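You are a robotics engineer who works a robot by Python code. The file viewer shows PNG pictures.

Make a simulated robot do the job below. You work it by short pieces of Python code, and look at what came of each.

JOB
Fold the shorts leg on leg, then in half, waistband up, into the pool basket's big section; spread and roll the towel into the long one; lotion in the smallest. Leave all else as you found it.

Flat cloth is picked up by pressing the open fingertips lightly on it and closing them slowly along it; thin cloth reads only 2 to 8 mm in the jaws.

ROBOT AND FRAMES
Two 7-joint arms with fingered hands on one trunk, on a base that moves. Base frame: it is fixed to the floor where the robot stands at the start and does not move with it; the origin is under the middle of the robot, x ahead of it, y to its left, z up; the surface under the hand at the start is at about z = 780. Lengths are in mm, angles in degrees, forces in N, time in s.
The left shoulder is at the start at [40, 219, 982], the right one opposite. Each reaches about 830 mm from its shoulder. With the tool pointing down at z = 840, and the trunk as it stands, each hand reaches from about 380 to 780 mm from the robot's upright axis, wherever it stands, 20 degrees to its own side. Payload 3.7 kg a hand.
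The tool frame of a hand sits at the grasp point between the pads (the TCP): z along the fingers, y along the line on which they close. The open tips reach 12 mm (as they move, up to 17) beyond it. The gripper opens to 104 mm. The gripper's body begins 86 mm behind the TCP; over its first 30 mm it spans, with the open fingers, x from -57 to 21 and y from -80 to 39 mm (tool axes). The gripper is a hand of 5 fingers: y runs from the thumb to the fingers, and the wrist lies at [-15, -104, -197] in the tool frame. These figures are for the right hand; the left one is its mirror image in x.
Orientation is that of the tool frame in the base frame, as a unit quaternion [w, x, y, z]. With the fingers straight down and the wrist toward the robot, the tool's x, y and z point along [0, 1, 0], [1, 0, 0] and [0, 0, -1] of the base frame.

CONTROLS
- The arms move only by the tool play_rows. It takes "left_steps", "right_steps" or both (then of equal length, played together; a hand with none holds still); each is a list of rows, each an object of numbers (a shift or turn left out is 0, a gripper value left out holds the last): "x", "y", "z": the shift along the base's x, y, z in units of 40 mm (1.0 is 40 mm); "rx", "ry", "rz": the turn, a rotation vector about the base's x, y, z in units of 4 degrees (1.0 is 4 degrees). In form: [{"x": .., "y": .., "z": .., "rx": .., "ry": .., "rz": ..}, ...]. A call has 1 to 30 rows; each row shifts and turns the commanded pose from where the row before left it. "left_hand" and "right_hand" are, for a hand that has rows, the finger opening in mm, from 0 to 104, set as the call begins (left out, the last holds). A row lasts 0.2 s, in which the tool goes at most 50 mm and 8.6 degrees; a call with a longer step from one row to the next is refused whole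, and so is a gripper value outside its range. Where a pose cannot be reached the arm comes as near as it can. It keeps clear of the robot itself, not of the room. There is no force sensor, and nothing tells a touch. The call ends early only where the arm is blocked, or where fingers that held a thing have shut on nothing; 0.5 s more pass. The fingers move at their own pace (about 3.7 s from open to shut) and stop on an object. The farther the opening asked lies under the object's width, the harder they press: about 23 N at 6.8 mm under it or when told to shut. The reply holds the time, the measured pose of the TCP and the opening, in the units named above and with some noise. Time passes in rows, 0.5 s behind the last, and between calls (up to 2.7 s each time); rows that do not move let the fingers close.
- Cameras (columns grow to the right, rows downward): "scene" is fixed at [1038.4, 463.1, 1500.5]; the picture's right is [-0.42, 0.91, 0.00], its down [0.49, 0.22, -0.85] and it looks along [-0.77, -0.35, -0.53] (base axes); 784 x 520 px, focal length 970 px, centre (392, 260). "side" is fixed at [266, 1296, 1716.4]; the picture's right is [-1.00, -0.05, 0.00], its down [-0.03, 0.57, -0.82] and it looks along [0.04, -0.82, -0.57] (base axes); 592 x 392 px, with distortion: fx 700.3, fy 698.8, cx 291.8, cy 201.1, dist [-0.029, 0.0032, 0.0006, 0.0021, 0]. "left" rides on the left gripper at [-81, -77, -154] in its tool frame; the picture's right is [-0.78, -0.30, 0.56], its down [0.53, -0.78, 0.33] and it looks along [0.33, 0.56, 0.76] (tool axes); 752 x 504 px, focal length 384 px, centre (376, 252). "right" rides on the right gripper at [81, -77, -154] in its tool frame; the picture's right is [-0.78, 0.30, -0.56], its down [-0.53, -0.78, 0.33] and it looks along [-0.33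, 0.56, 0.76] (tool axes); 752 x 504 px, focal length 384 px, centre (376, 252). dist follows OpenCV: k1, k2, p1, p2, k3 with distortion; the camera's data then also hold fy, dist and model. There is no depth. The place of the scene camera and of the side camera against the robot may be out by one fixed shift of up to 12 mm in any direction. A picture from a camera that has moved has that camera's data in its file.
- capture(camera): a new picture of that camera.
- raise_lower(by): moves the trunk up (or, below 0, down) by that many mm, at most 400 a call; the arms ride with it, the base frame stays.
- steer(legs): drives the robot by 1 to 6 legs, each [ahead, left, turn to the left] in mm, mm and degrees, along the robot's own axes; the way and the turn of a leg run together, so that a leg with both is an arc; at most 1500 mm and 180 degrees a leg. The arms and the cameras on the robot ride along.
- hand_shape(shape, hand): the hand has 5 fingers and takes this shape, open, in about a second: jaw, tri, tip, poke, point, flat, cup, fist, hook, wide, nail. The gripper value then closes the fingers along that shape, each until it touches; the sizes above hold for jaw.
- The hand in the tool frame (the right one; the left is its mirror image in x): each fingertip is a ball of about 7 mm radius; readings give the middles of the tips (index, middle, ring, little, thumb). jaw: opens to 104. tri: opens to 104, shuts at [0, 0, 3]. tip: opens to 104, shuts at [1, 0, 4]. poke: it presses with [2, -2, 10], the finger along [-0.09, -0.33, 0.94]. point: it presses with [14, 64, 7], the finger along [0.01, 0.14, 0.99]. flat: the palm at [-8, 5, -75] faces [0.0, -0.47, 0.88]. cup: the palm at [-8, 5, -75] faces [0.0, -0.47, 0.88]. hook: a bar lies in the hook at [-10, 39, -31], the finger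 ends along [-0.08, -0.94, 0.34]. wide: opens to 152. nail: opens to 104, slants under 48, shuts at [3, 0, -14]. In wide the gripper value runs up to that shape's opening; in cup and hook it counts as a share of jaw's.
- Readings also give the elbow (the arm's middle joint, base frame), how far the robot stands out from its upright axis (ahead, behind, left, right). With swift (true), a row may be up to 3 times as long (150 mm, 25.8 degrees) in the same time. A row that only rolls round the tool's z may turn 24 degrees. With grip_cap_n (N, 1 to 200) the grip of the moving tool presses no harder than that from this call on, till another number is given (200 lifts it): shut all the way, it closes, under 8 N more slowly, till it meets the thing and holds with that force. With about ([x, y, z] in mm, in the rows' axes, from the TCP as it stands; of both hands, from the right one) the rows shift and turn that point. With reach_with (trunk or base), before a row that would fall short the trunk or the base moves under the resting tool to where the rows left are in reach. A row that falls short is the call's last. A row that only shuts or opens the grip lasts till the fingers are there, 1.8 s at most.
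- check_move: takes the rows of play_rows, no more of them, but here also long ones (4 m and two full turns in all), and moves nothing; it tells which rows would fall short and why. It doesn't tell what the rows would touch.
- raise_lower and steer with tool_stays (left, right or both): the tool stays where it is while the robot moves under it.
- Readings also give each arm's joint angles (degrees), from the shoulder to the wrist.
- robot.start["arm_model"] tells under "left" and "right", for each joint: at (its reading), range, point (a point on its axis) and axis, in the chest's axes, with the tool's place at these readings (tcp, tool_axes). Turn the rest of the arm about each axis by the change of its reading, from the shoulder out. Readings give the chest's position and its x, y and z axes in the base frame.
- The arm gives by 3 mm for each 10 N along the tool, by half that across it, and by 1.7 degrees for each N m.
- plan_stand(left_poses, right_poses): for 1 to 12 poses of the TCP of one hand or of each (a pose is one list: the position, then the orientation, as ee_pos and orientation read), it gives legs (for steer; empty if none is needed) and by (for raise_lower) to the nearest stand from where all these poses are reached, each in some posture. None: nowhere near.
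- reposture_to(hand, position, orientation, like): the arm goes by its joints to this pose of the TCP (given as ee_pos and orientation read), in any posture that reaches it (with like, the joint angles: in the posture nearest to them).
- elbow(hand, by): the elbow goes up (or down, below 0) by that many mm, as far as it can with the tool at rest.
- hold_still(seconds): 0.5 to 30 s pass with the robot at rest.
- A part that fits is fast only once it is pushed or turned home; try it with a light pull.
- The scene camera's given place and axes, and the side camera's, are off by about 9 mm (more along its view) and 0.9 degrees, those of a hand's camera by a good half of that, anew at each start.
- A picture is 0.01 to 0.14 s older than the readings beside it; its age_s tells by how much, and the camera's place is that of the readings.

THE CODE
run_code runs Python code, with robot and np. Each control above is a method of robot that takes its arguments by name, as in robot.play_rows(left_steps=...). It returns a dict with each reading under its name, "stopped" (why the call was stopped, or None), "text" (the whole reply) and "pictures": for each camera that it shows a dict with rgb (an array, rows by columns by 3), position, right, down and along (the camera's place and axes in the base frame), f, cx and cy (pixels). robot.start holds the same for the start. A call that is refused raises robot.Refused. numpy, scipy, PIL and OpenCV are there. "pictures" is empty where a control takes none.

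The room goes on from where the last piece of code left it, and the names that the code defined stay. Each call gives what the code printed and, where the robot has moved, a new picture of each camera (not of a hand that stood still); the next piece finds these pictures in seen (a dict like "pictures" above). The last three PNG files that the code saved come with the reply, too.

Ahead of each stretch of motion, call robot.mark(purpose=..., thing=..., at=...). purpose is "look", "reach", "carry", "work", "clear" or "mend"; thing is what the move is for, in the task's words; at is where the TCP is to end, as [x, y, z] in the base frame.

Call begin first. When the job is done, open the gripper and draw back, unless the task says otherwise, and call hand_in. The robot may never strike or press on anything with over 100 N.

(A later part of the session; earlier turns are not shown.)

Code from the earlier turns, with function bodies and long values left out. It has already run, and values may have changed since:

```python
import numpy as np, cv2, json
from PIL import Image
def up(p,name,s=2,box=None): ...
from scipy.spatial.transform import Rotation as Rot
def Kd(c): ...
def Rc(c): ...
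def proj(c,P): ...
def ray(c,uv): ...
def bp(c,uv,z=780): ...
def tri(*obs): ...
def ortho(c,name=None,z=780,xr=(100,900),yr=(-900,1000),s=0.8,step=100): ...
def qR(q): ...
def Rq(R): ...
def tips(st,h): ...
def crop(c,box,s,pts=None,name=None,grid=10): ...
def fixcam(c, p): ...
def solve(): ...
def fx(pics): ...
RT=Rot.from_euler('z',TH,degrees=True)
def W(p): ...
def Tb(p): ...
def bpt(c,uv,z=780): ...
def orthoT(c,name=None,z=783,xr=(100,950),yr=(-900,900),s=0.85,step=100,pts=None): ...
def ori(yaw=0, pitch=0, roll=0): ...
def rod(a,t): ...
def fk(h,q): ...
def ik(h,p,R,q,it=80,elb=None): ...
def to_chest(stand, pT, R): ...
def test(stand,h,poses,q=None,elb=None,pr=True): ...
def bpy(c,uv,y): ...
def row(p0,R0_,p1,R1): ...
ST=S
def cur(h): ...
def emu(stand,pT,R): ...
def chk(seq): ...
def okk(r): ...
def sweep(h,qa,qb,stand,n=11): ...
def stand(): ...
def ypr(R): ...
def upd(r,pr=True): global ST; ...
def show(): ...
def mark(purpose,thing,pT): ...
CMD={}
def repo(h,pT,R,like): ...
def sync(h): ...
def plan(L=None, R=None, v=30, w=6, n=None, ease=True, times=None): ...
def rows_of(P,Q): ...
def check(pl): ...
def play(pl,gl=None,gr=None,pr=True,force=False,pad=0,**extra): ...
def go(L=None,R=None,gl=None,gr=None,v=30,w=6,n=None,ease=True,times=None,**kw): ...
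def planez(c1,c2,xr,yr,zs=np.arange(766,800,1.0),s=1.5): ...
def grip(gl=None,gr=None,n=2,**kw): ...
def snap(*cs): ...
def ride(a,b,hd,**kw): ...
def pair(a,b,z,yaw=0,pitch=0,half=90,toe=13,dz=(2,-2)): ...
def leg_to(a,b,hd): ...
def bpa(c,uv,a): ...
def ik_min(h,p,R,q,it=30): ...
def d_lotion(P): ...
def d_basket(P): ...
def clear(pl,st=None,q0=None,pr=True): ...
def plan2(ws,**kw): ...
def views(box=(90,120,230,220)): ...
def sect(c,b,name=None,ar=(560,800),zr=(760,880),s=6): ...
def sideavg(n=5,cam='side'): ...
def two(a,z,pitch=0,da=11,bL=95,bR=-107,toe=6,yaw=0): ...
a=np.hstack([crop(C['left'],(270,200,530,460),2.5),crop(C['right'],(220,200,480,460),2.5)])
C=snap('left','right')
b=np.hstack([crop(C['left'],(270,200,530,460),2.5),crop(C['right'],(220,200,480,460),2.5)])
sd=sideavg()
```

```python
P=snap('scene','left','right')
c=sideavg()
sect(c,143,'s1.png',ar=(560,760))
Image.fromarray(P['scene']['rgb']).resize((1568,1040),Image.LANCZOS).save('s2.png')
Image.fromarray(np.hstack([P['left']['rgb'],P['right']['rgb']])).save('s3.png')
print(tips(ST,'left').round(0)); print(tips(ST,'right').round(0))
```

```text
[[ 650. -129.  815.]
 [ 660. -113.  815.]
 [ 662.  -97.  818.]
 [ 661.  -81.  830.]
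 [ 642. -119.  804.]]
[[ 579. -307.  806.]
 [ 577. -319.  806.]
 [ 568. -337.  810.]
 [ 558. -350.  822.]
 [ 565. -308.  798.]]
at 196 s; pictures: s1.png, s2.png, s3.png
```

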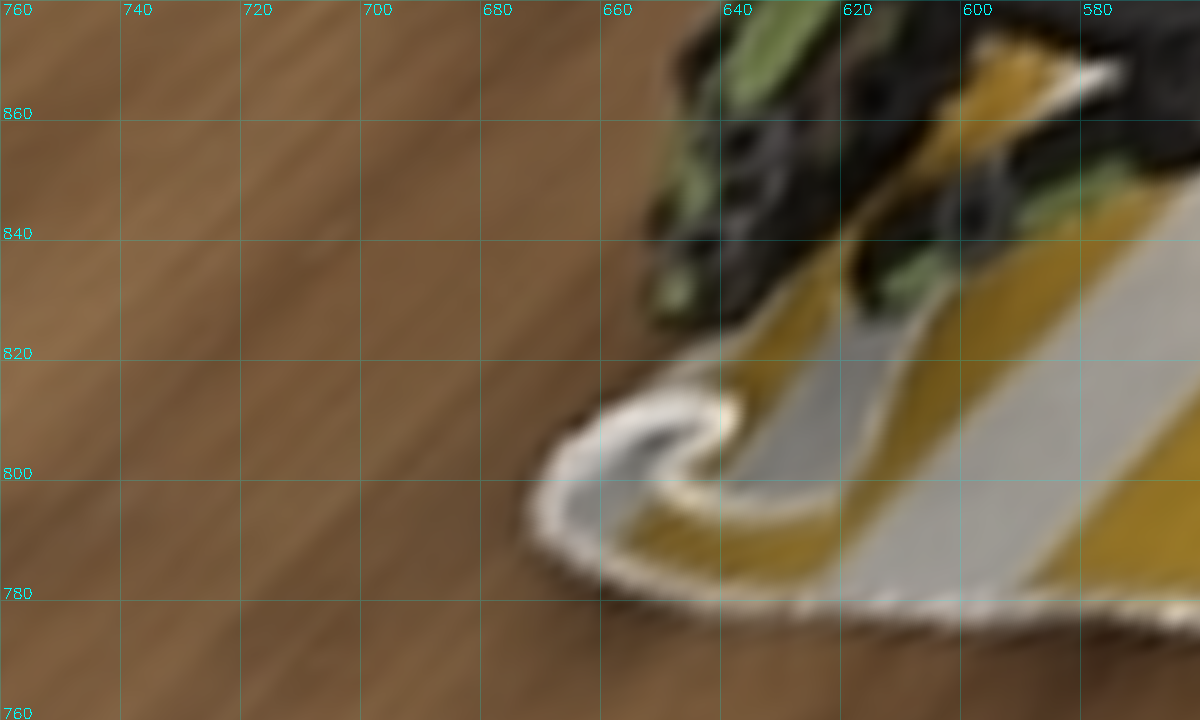

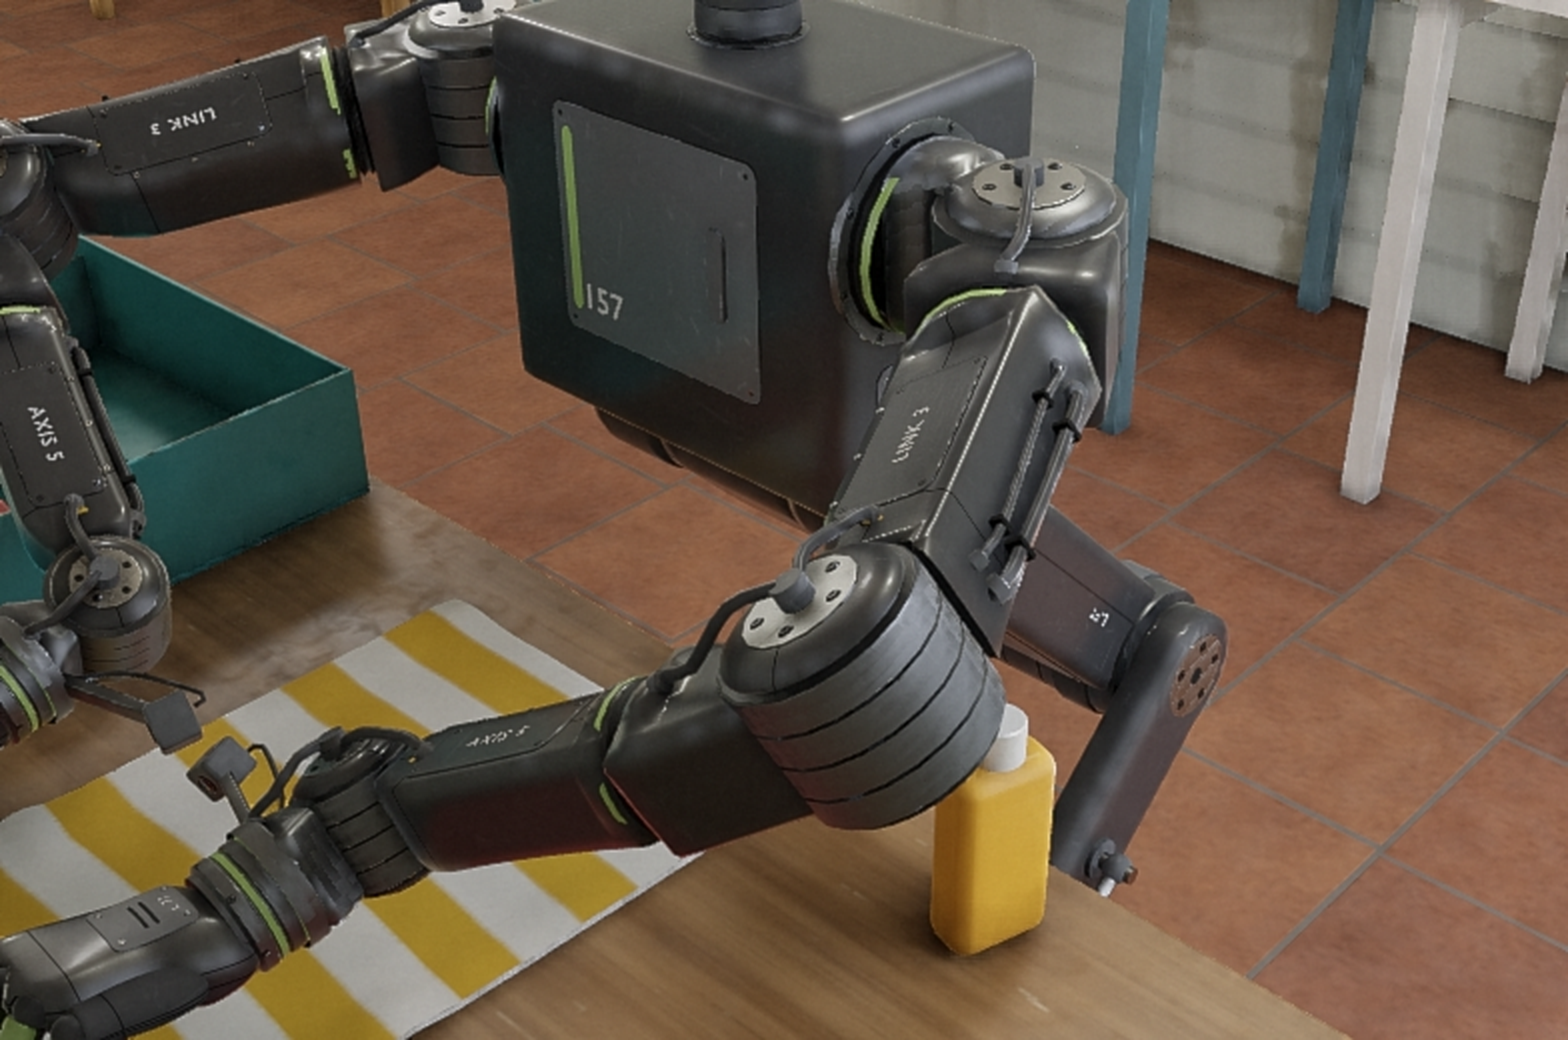

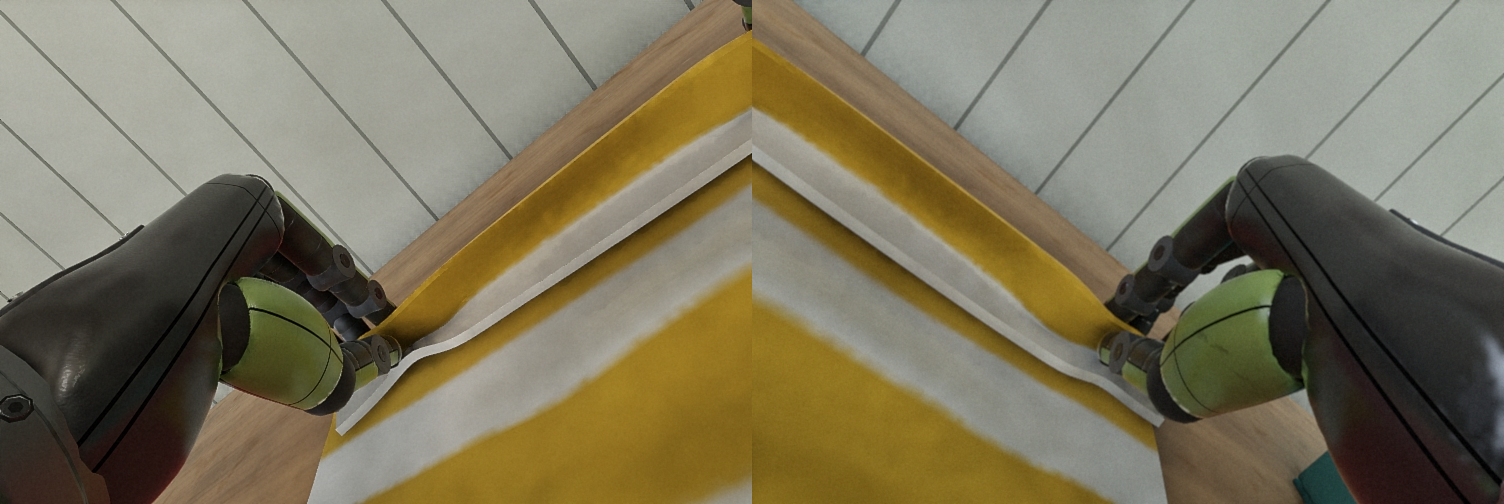

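```python
mark('work','towel: lay the second turn over',two(627,33,42)[1][0])
play(plan2([two(627,33,42)],v=8),pr=False)
grip(22,22,n=4)
mark('clear','towel: slide the thumbs out',two(585,40,40)[1][0])
play(plan2([two(605,35,42),two(585,40,40)],v=10))
c=sideavg()
sect(c,143,'s1.png',ar=(540,740))
P=snap('left','right')
Image.fromarray(np.hstack([P['left']['rgb'],P['right']['rgb']])).save('s3.png')
```

```text
left T [638.5  95.4 818. ] ypr [-4.4 41.9  4.1] grip 22.6 q [  84.   30. -118.  104.  -11.  -72.  113.] elb [ 359.  366. 1044.]
right T [ 627.2 -107.2  810.1] ypr [ 4.5 41.4 -3.9] grip 23.7 q [  82.   34. -118.  106.  -14.  -71.  112.] elb [ 346. -379. 1035.]
t 199.5 stand (np.float64(39.3), np.float64(4.7), 0.0, 1082.3)
left meas-cmd [0.9 0.  0.3] tips z [833.5 835.3 839.3 851.8 810.7]
right meas-cmd [ 0.7 -0.6 -0.4] tips z [825.  827.2 831.5 843.3 802.7]
left T [596.9  95.  825.3] ypr [-4.5 40.   4. ] grip 22.6 q [  85.   33. -119.  114.   -9.  -78.  111.] elb [ 354.  378. 1048.]
right T [ 585.7 -107.6  817.1] ypr [ 4.7 39.8 -4.1] grip 23.7 q [  83.   36. -118.  116.  -13.  -77.  110.] elb [ 339. -391. 1039.]
t 201.5 stand (np.float64(39.3), np.float64(4.7), 0.0, 1081.2)
at 201 s; pictures: scene, right, left, side, s1.png, s3.png
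```

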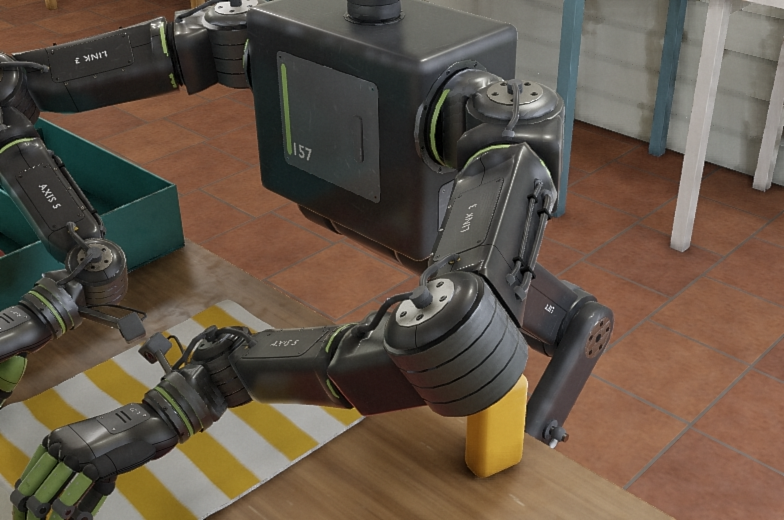

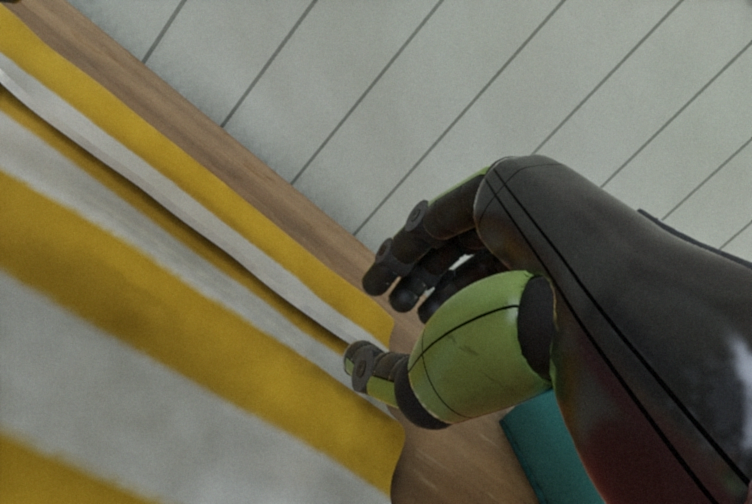

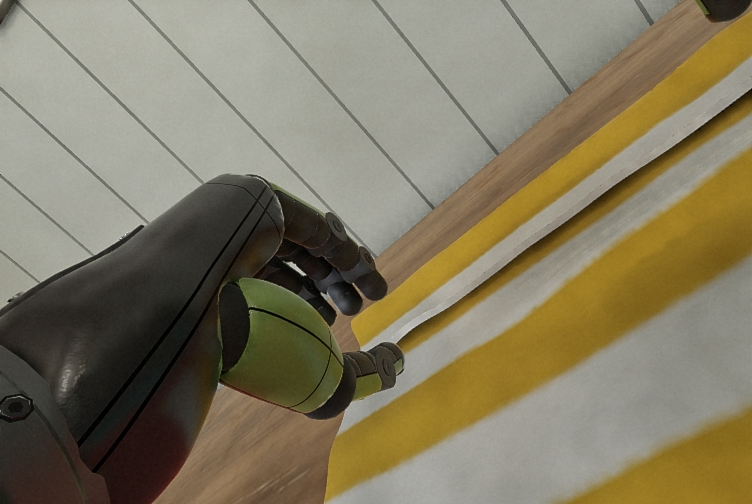

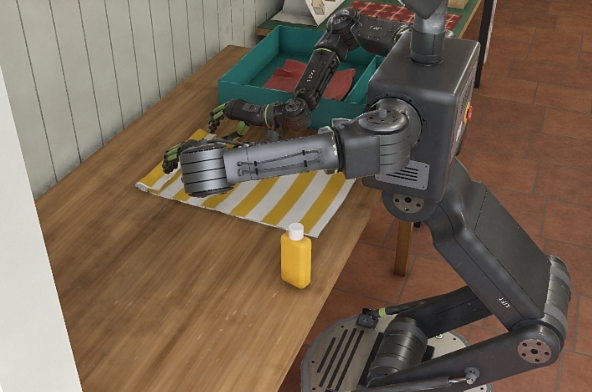

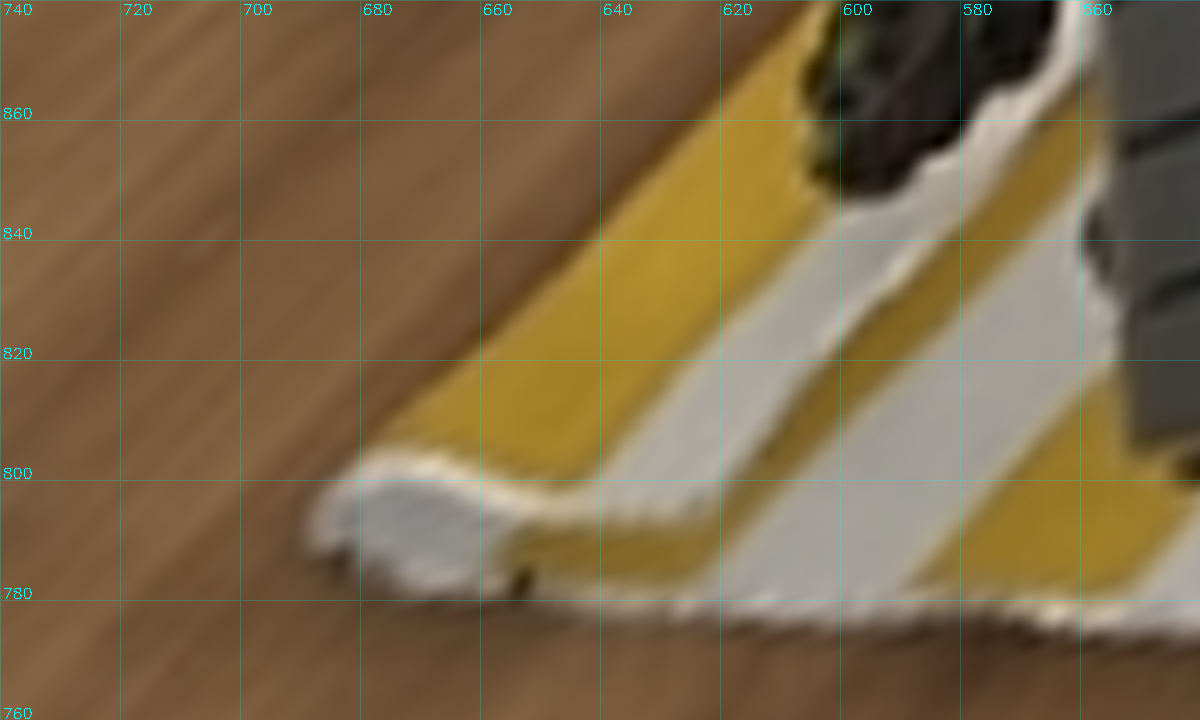

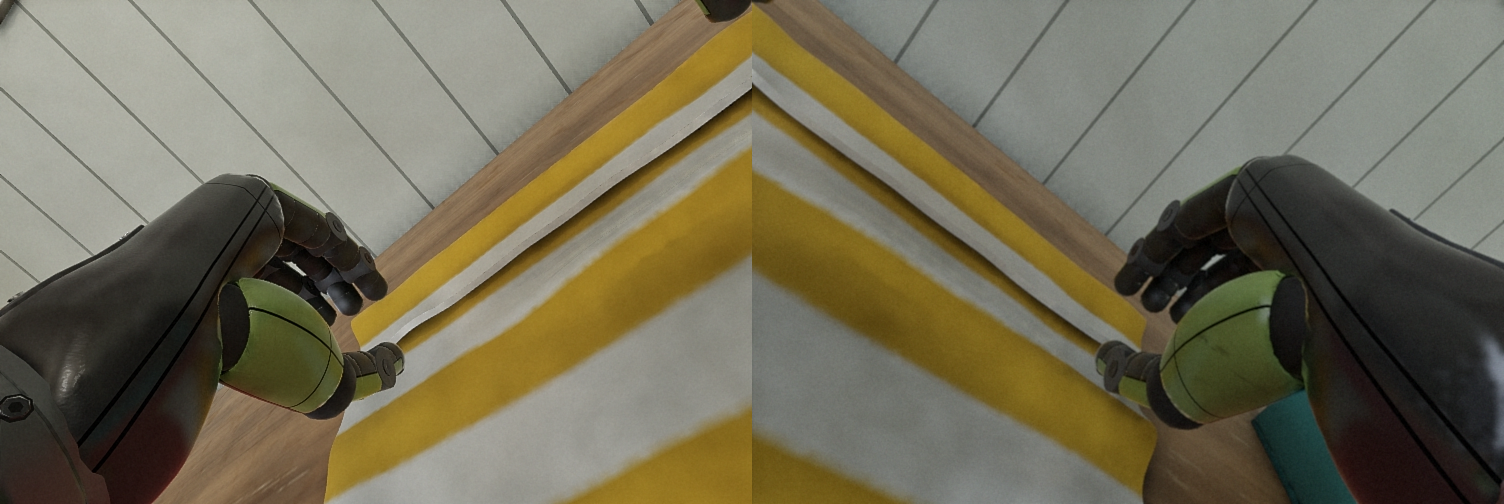

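```python
P=snap('left','right')
a1=orthoT(P['left'],'s1.png',797,(540,760),(-180,180),3,20)
a2=orthoT(P['right'],'s2.png',789,(540,760),(-180,180),3,20)
```

```text
at 201 s; pictures: s1.png, s2.png
```

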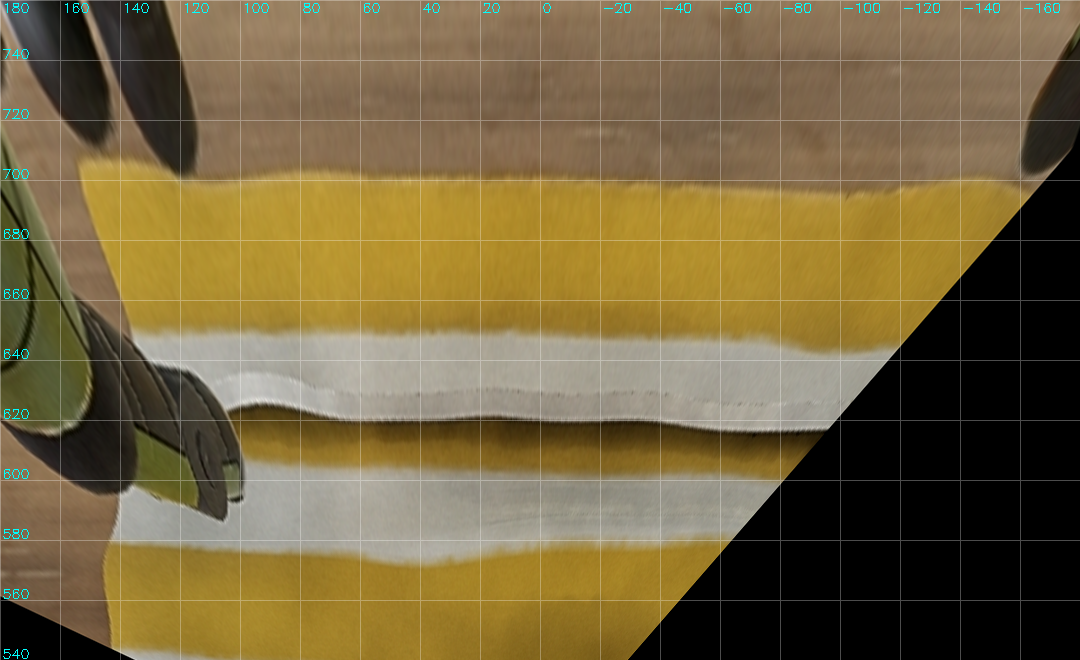

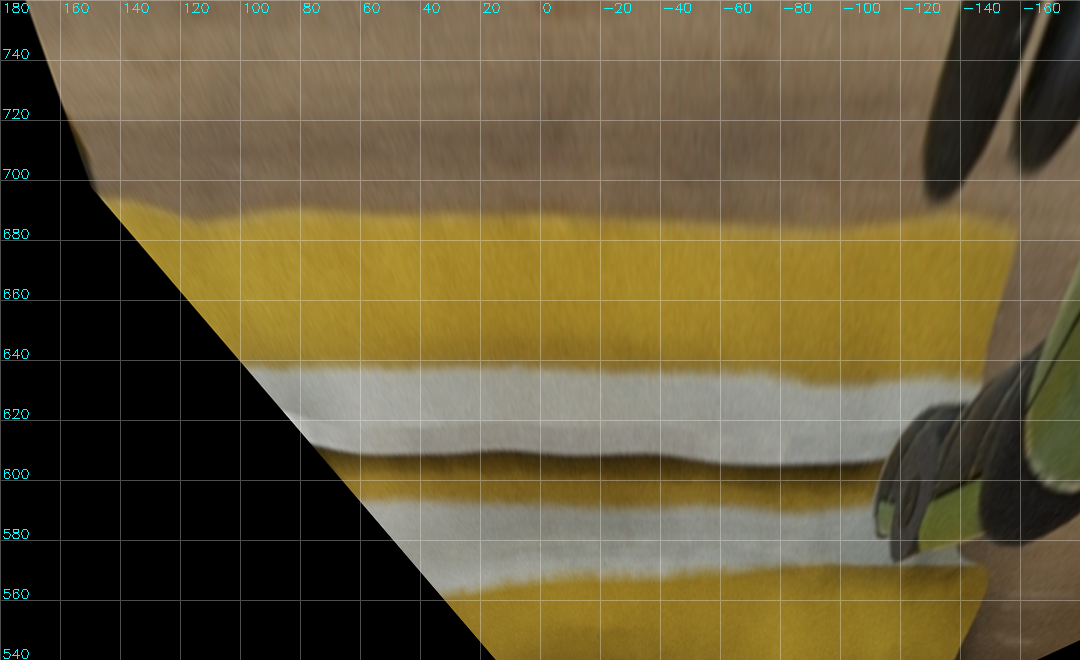

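```python
def thp(a,z,Wd,p,**kw):
    d=Wd+15.5;c,s=np.cos(np.radians(p)),np.sin(np.radians(p))
    return two(a+d/2*c-4*s,z+d/2*s+4*c,p,**kw)
tg=thp(630,14,48,-4.4)
print(tg[1][0])
mark('reach','towel: pinch the fold',tg[1][0])
pl=plan2([two(615,58,25),two(652,50,4),thp(630,30,48,-4.4),tg],v=16,w=6)
print(len(pl['left'][0]),clear(pl))
play(pl,48,48)
c=sideavg()
sect(c,143,'s1.png',ar=(540,740))
```

```text
[ 661.963301   -107.          793.05238187]
left {'lotion': 88, 'basket': 281, 'table': 71} end elbow [ 384.  311. 1102.] q [  95.   19. -115.   70.   75.  -48.   57.]
right {'lotion': 340, 'basket': 43, 'table': 64} end elbow [ 378. -324. 1100.] q [  95.   23. -116.   75.   72.  -47.   58.]
13 {'left': array([  95.22146085,   19.45059202, -115.1570425 ,   70.14455291,
         74.98242066,  -47.54893525,   56.59695568]), 'right': array([  95.23285597,   23.16128977, -115.69514147,   74.62019469,
         72.27885763,  -47.08297611,   58.39138591])}
left meas-cmd [ 0.6 -0.5  0.2] tips z [793.6 794.9 797.  809.2 800.4]
right meas-cmd [ 0.5 -0.2 -0.6] tips z [785.8 785.5 790.  801.3 792.4]
left T [673.5  94.5 800.8] ypr [-6.2 -4.4 -0.6] grip 47.7 q [  95.   20. -114.   71.   74.  -48.   57.] elb [ 383.  314. 1101.]
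right T [ 662.5 -107.2  792.5] ypr [ 6.1 -4.5  0.5] grip 47.7 q [  95.   23. -114.   75.   72.  -48.   58.] elb [ 375. -326. 1099.]
t 204.2 stand (np.float64(39.3), np.float64(4.7), 0.0, 1081.5)
at 204 s; pictures: scene, right, left, side, s1.png
```

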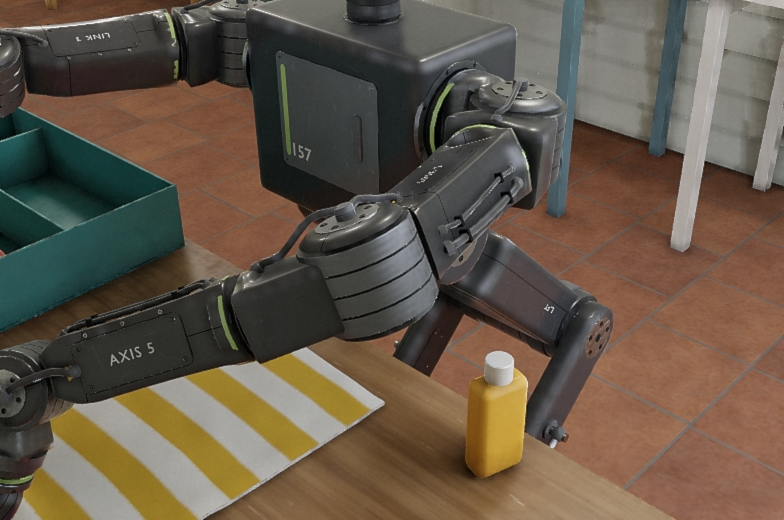

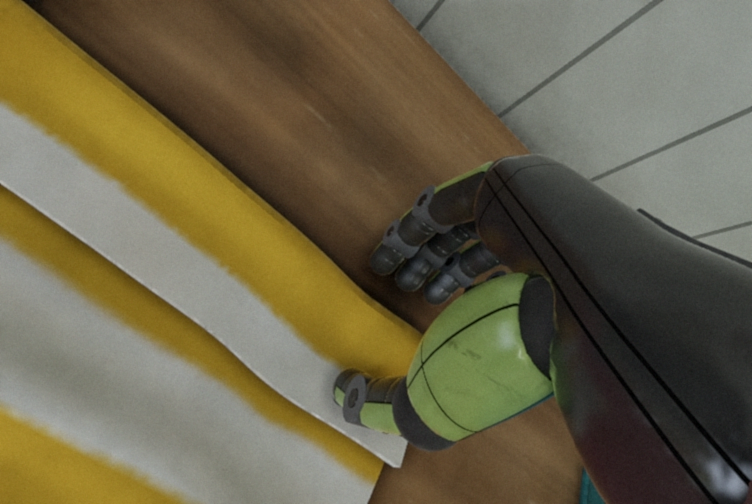

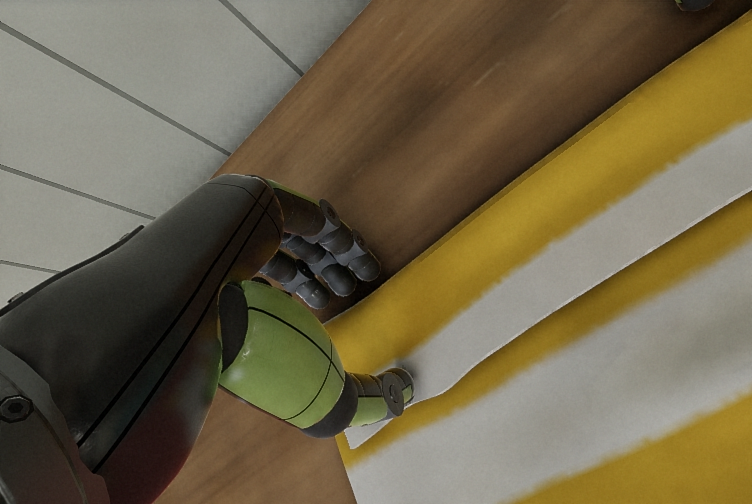

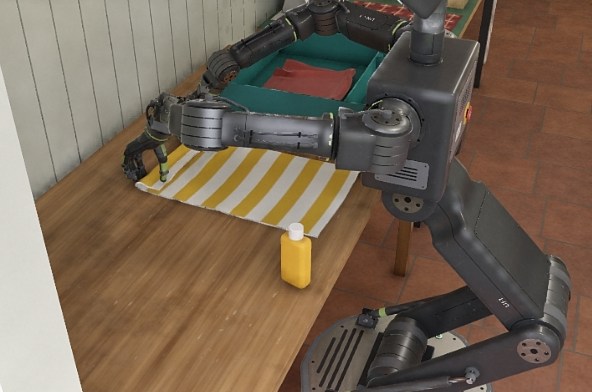

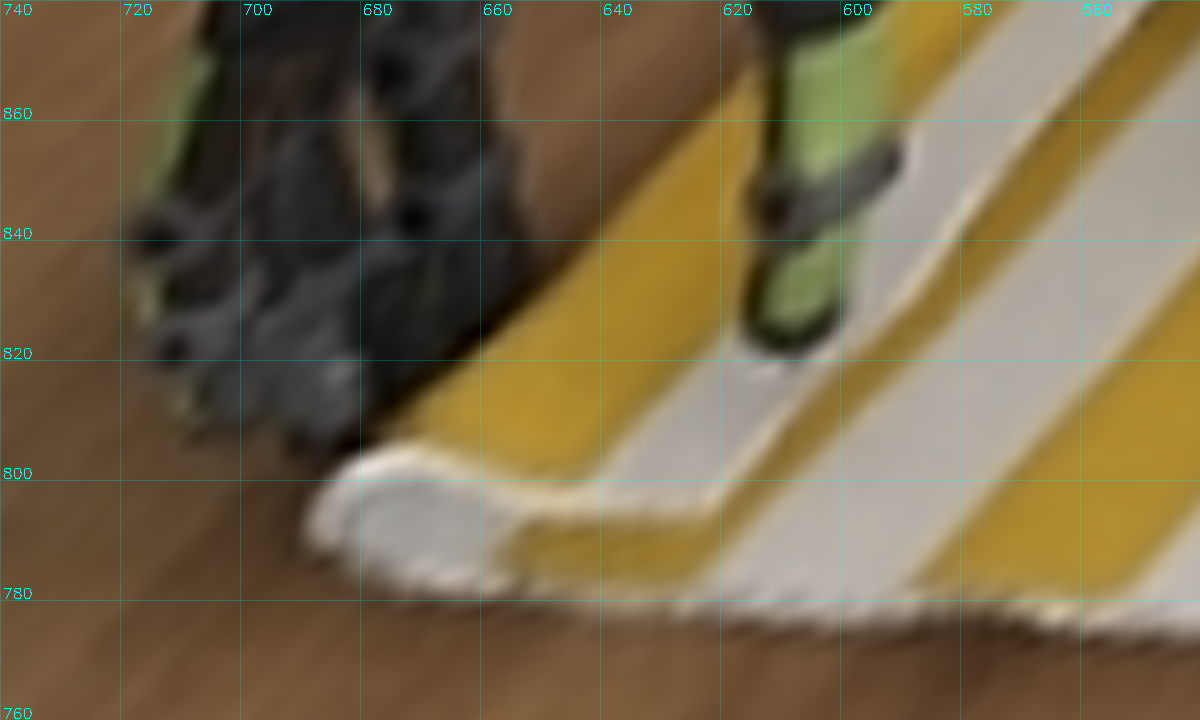

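```python
def raw(ws):
    out={}
    for i,h in enumerate(('left','right')):
        out[h]=(np.array([CMD[h][0]]+[w[i][0] for w in ws]),Rot.concatenate([CMD[h][1]]+[w[i][1] for w in ws]))
    return out
Ws=[42.4,36.8,31.2,25.6,20,14.4,8.8,3.2,0,0]
zt=[13.5,13.5,13.5,13.5,13.5,13.5,14.5,16,17,18]
ps=[-4.5,-4.4,-3.1,0,5.7,12.6,19.2,26,31,34]
ws=[thp(630,z,w_,p) for z,w_,p in zip(zt,Ws,ps)]
mark('work','towel: pinch the fold and turn it up',ws[-1][1][0])
play(raw(ws),0,0,pad=1)
c=sideavg()
sect(c,143,'s1.png',ar=(540,740))
```

```text
left meas-cmd [ 0.1 -0.   0.3] tips z [808.2 811.7 811.5 824.2 800.7]
right meas-cmd [-0.2  0.2  0.3] tips z [801.3 801.  804.3 816.8 793.7]
left T [645.3  95.  810.9] ypr [-5.  34.1  3.2] grip 0.0 q [  87.   30. -118.  102.   -0.  -65.  110.] elb [ 362.  364. 1059.]
right T [ 634.  -106.8  803.4] ypr [ 4.9 33.8 -3.5] grip 0.0 q [  85.   33. -117.  104.   -3.  -65.  109.] elb [ 350. -376. 1050.]
t 206.9 stand (np.float64(39.3), np.float64(4.7), 0.0, 1081.9)
at 207 s; pictures: scene, right, left, side, s1.png
```

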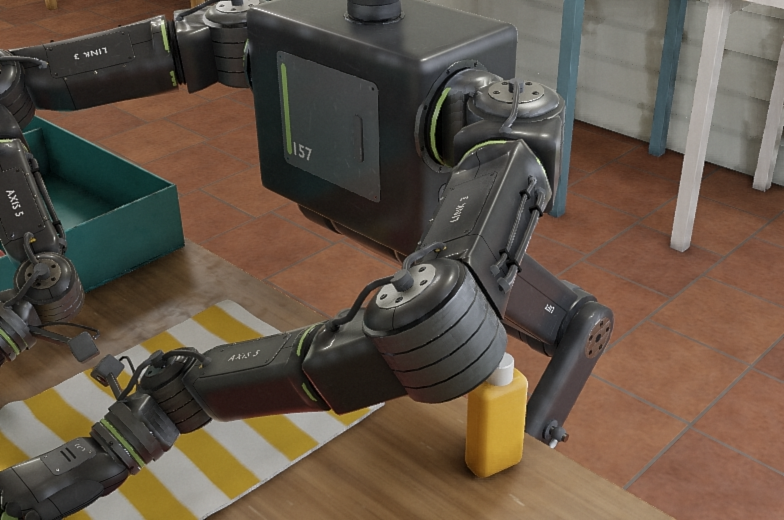

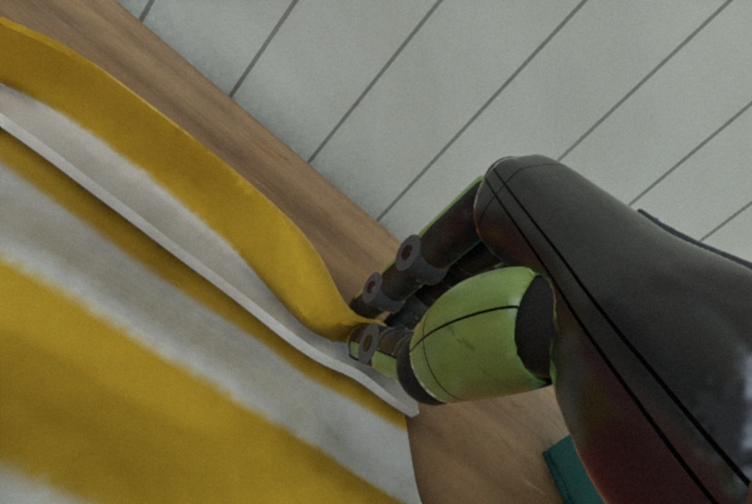

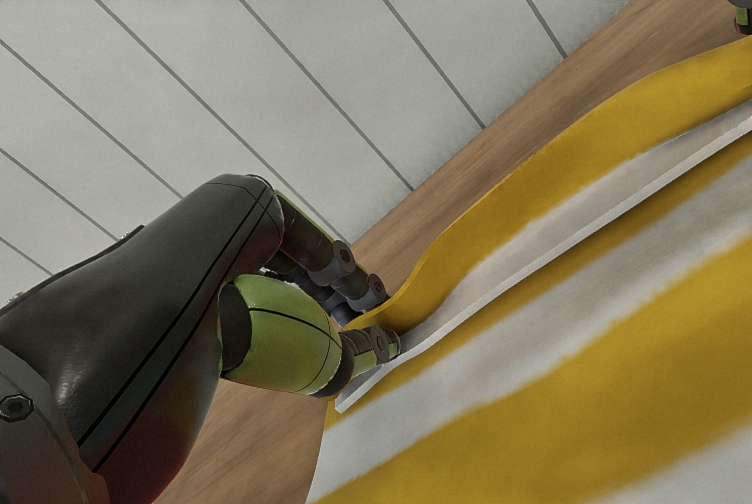

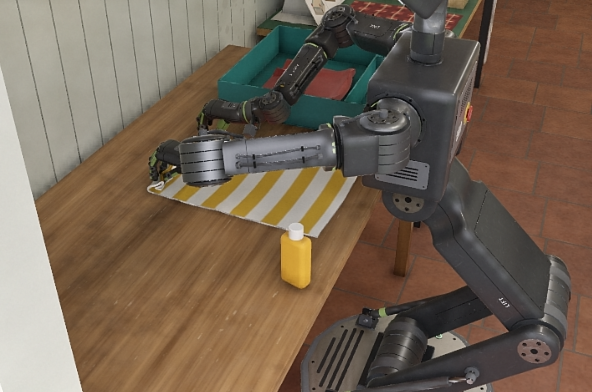

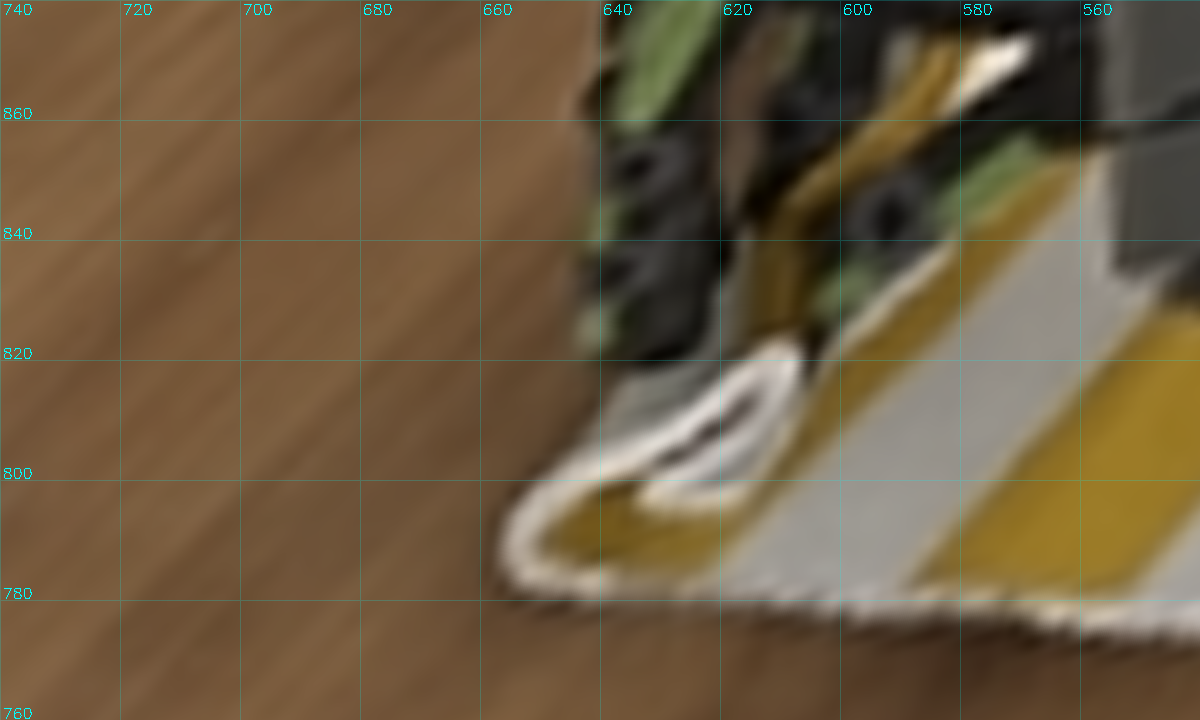

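```python
mark('work','towel: turn the fold over, tail under',two(620,50,40)[1][0])
play(plan2([two(629,40,38),two(620,50,40)],v=8))
c=sideavg()
sect(c,143,'s1.png',ar=(540,740))
```

```text
left meas-cmd [ 0.5  0.6 -0.4] tips z [833.9 835.4 835.6 847.9 824.2]
right meas-cmd [ 0.1 -0.3 -0.9] tips z [825.1 823.3 827.7 839.7 816.1]
left T [631.5  95.6 834.6] ypr [-4.5 39.8  3.9] grip 0.0 q [  87.   32. -118.  107.   -7.  -72.  110.] elb [ 358.  373. 1058.]
right T [ 620.1 -107.3  826.6] ypr [ 4.5 39.8 -3.8] grip 0.0 q [  84.   35. -116.  110.  -10.  -72.  109.] elb [ 344. -385. 1047.]
t 208.9 stand (np.float64(39.3), np.float64(4.7), 0.0, 1081.8)
at 209 s; pictures: scene, right, left, side, s1.png
```

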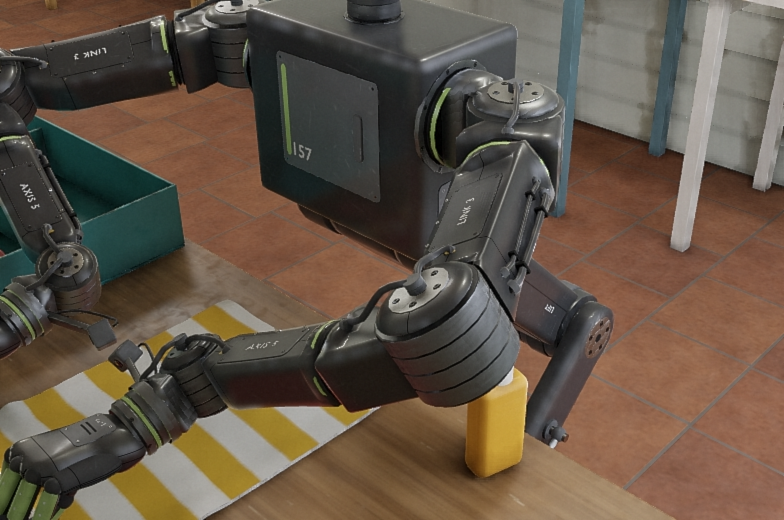

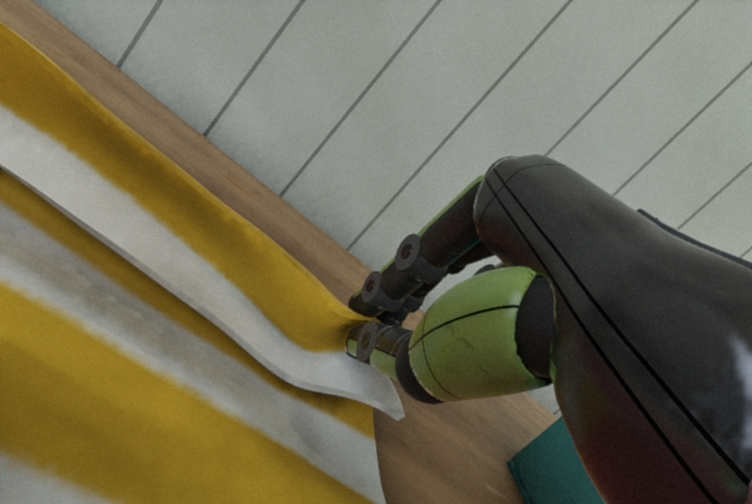

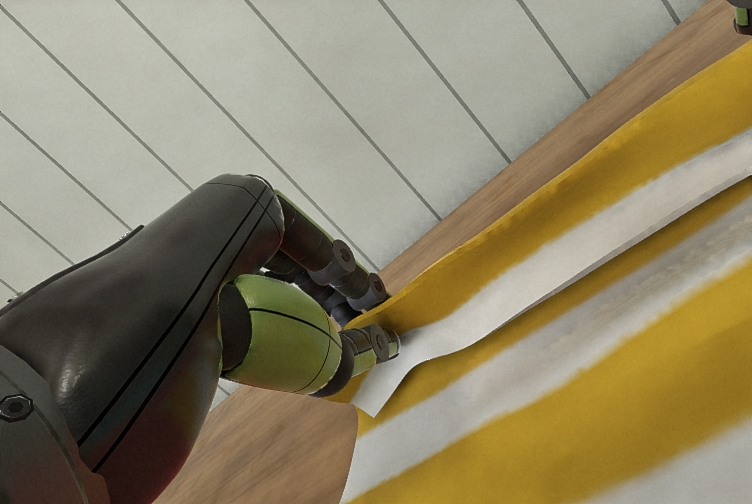

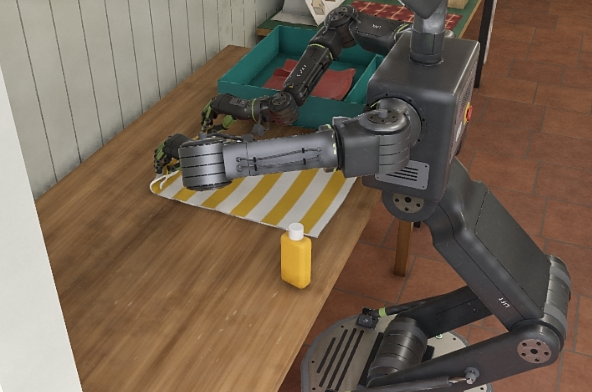

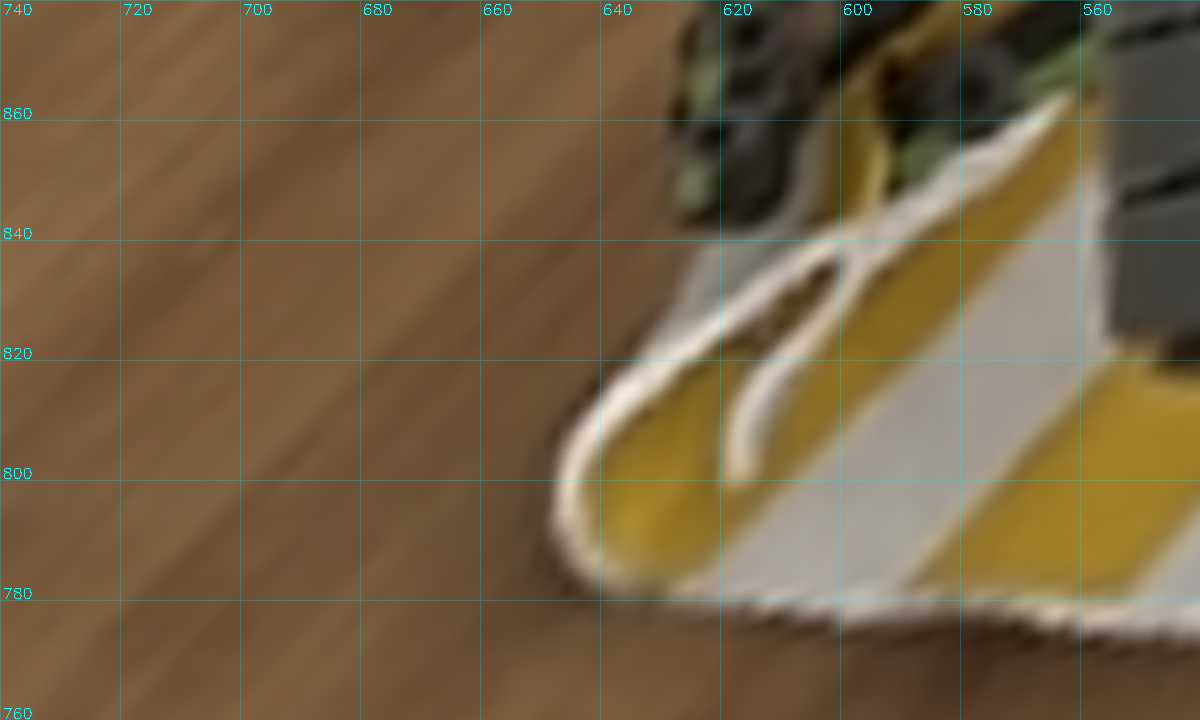

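```python
P=snap('left','right')
a1=orthoT(P['left'],None,797,(540,700),(-180,180),3,20)
a2=orthoT(P['right'],None,789,(540,700),(-180,180),3,20)
Image.fromarray(np.vstack([a1,a2])).save('s1.png')
print(Tb(P['left']['position']),Tb(P['right']['position']))
Image.fromarray(P['right']['rgb'][60:440,0:480]).resize((1440,1140),Image.BICUBIC).save('s2.png')
```

```text
[466.45710232  23.07765557 898.39838654] [463.84161486 -38.6106128  887.27411468]
at 209 s; pictures: s1.png, s2.png
```

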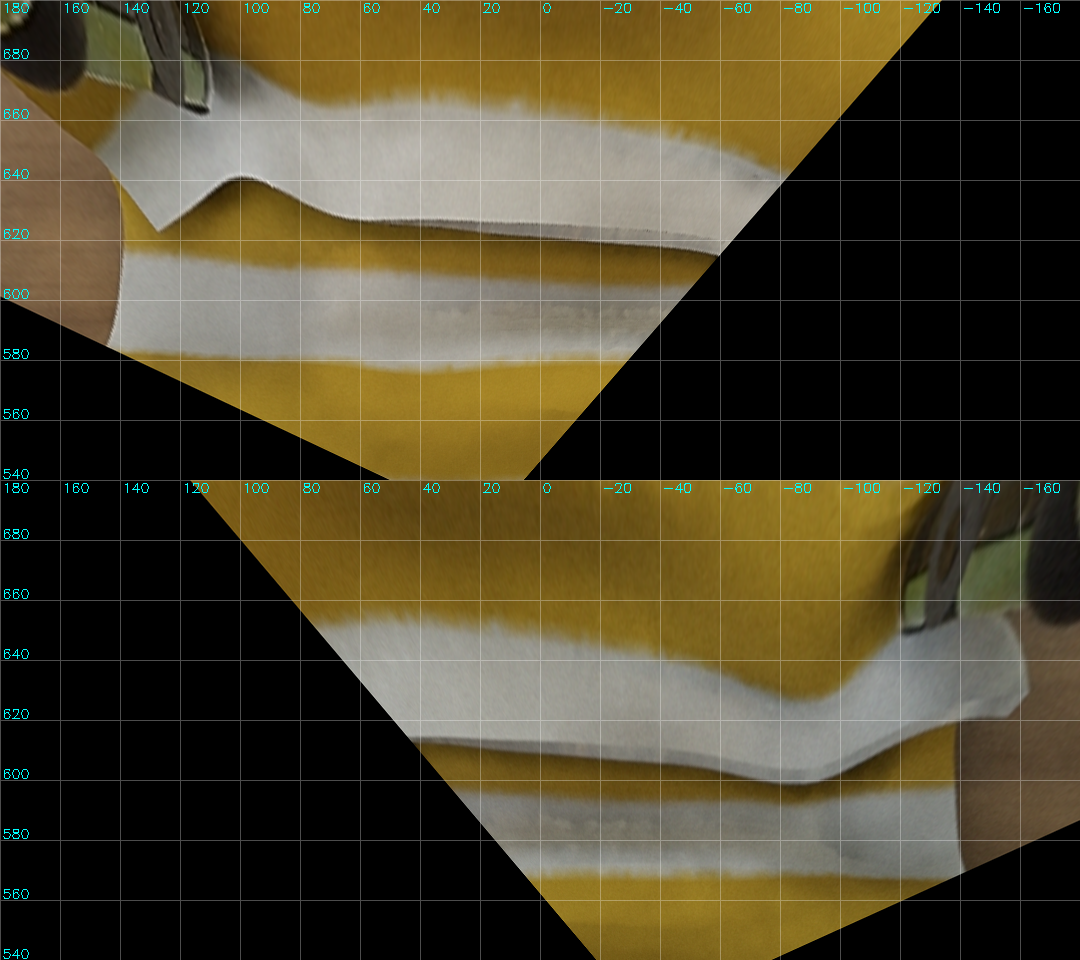

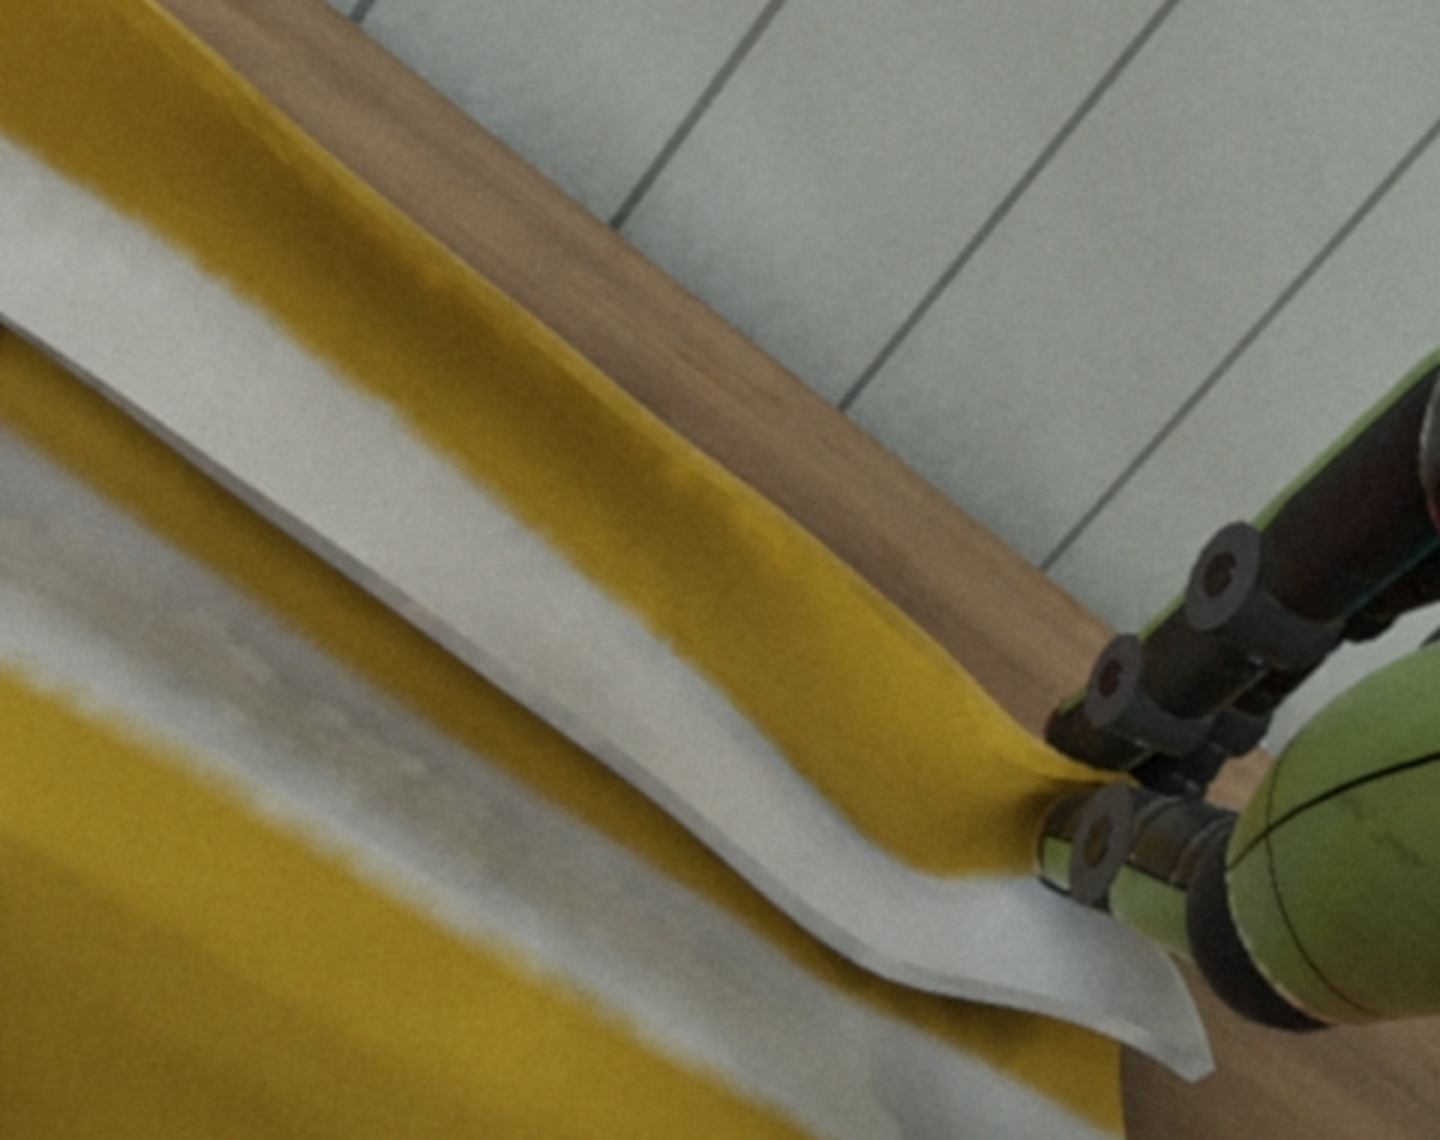

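```python
mark('work','towel: hang the tail free for a tight core',two(636,63,26)[1][0])
play(plan2([two(625,60,35),two(636,63,26)],v=8))
c=sideavg()
sect(c,143,'s1.png',ar=(540,740))
P=snap('left','right')
a1=orthoT(P['left'],None,797,(540,700),(-180,180),3,20)
a2=orthoT(P['right'],None,789,(540,700),(-180,180),3,20)
Image.fromarray(np.vstack([a1,a2])).save('s2.png')
```

```text
left meas-cmd [ 0.6  0.4 -0.5] tips z [844.5 846.  847.7 860.9 838.8]
right meas-cmd [ 0.1 -0.4 -1. ] tips z [837.  835.  839.9 853.1 830.7]
left T [647.6  95.4 847.5] ypr [-5.5 26.1  2.5] grip 0.0 q [  95.   31. -116.  103.   18.  -60.  100.] elb [ 360.  370. 1098.]
right T [ 636.1 -107.4  839.5] ypr [ 5.1 25.8 -2.8] grip 0.0 q [  93.   34. -115.  105.   15.  -61.   99.] elb [ 349. -380. 1088.]
t 210.4 stand (np.float64(39.3), np.float64(4.7), 0.0, 1081.3)
at 210 s; pictures: scene, right, left, side, s1.png, s2.png
```

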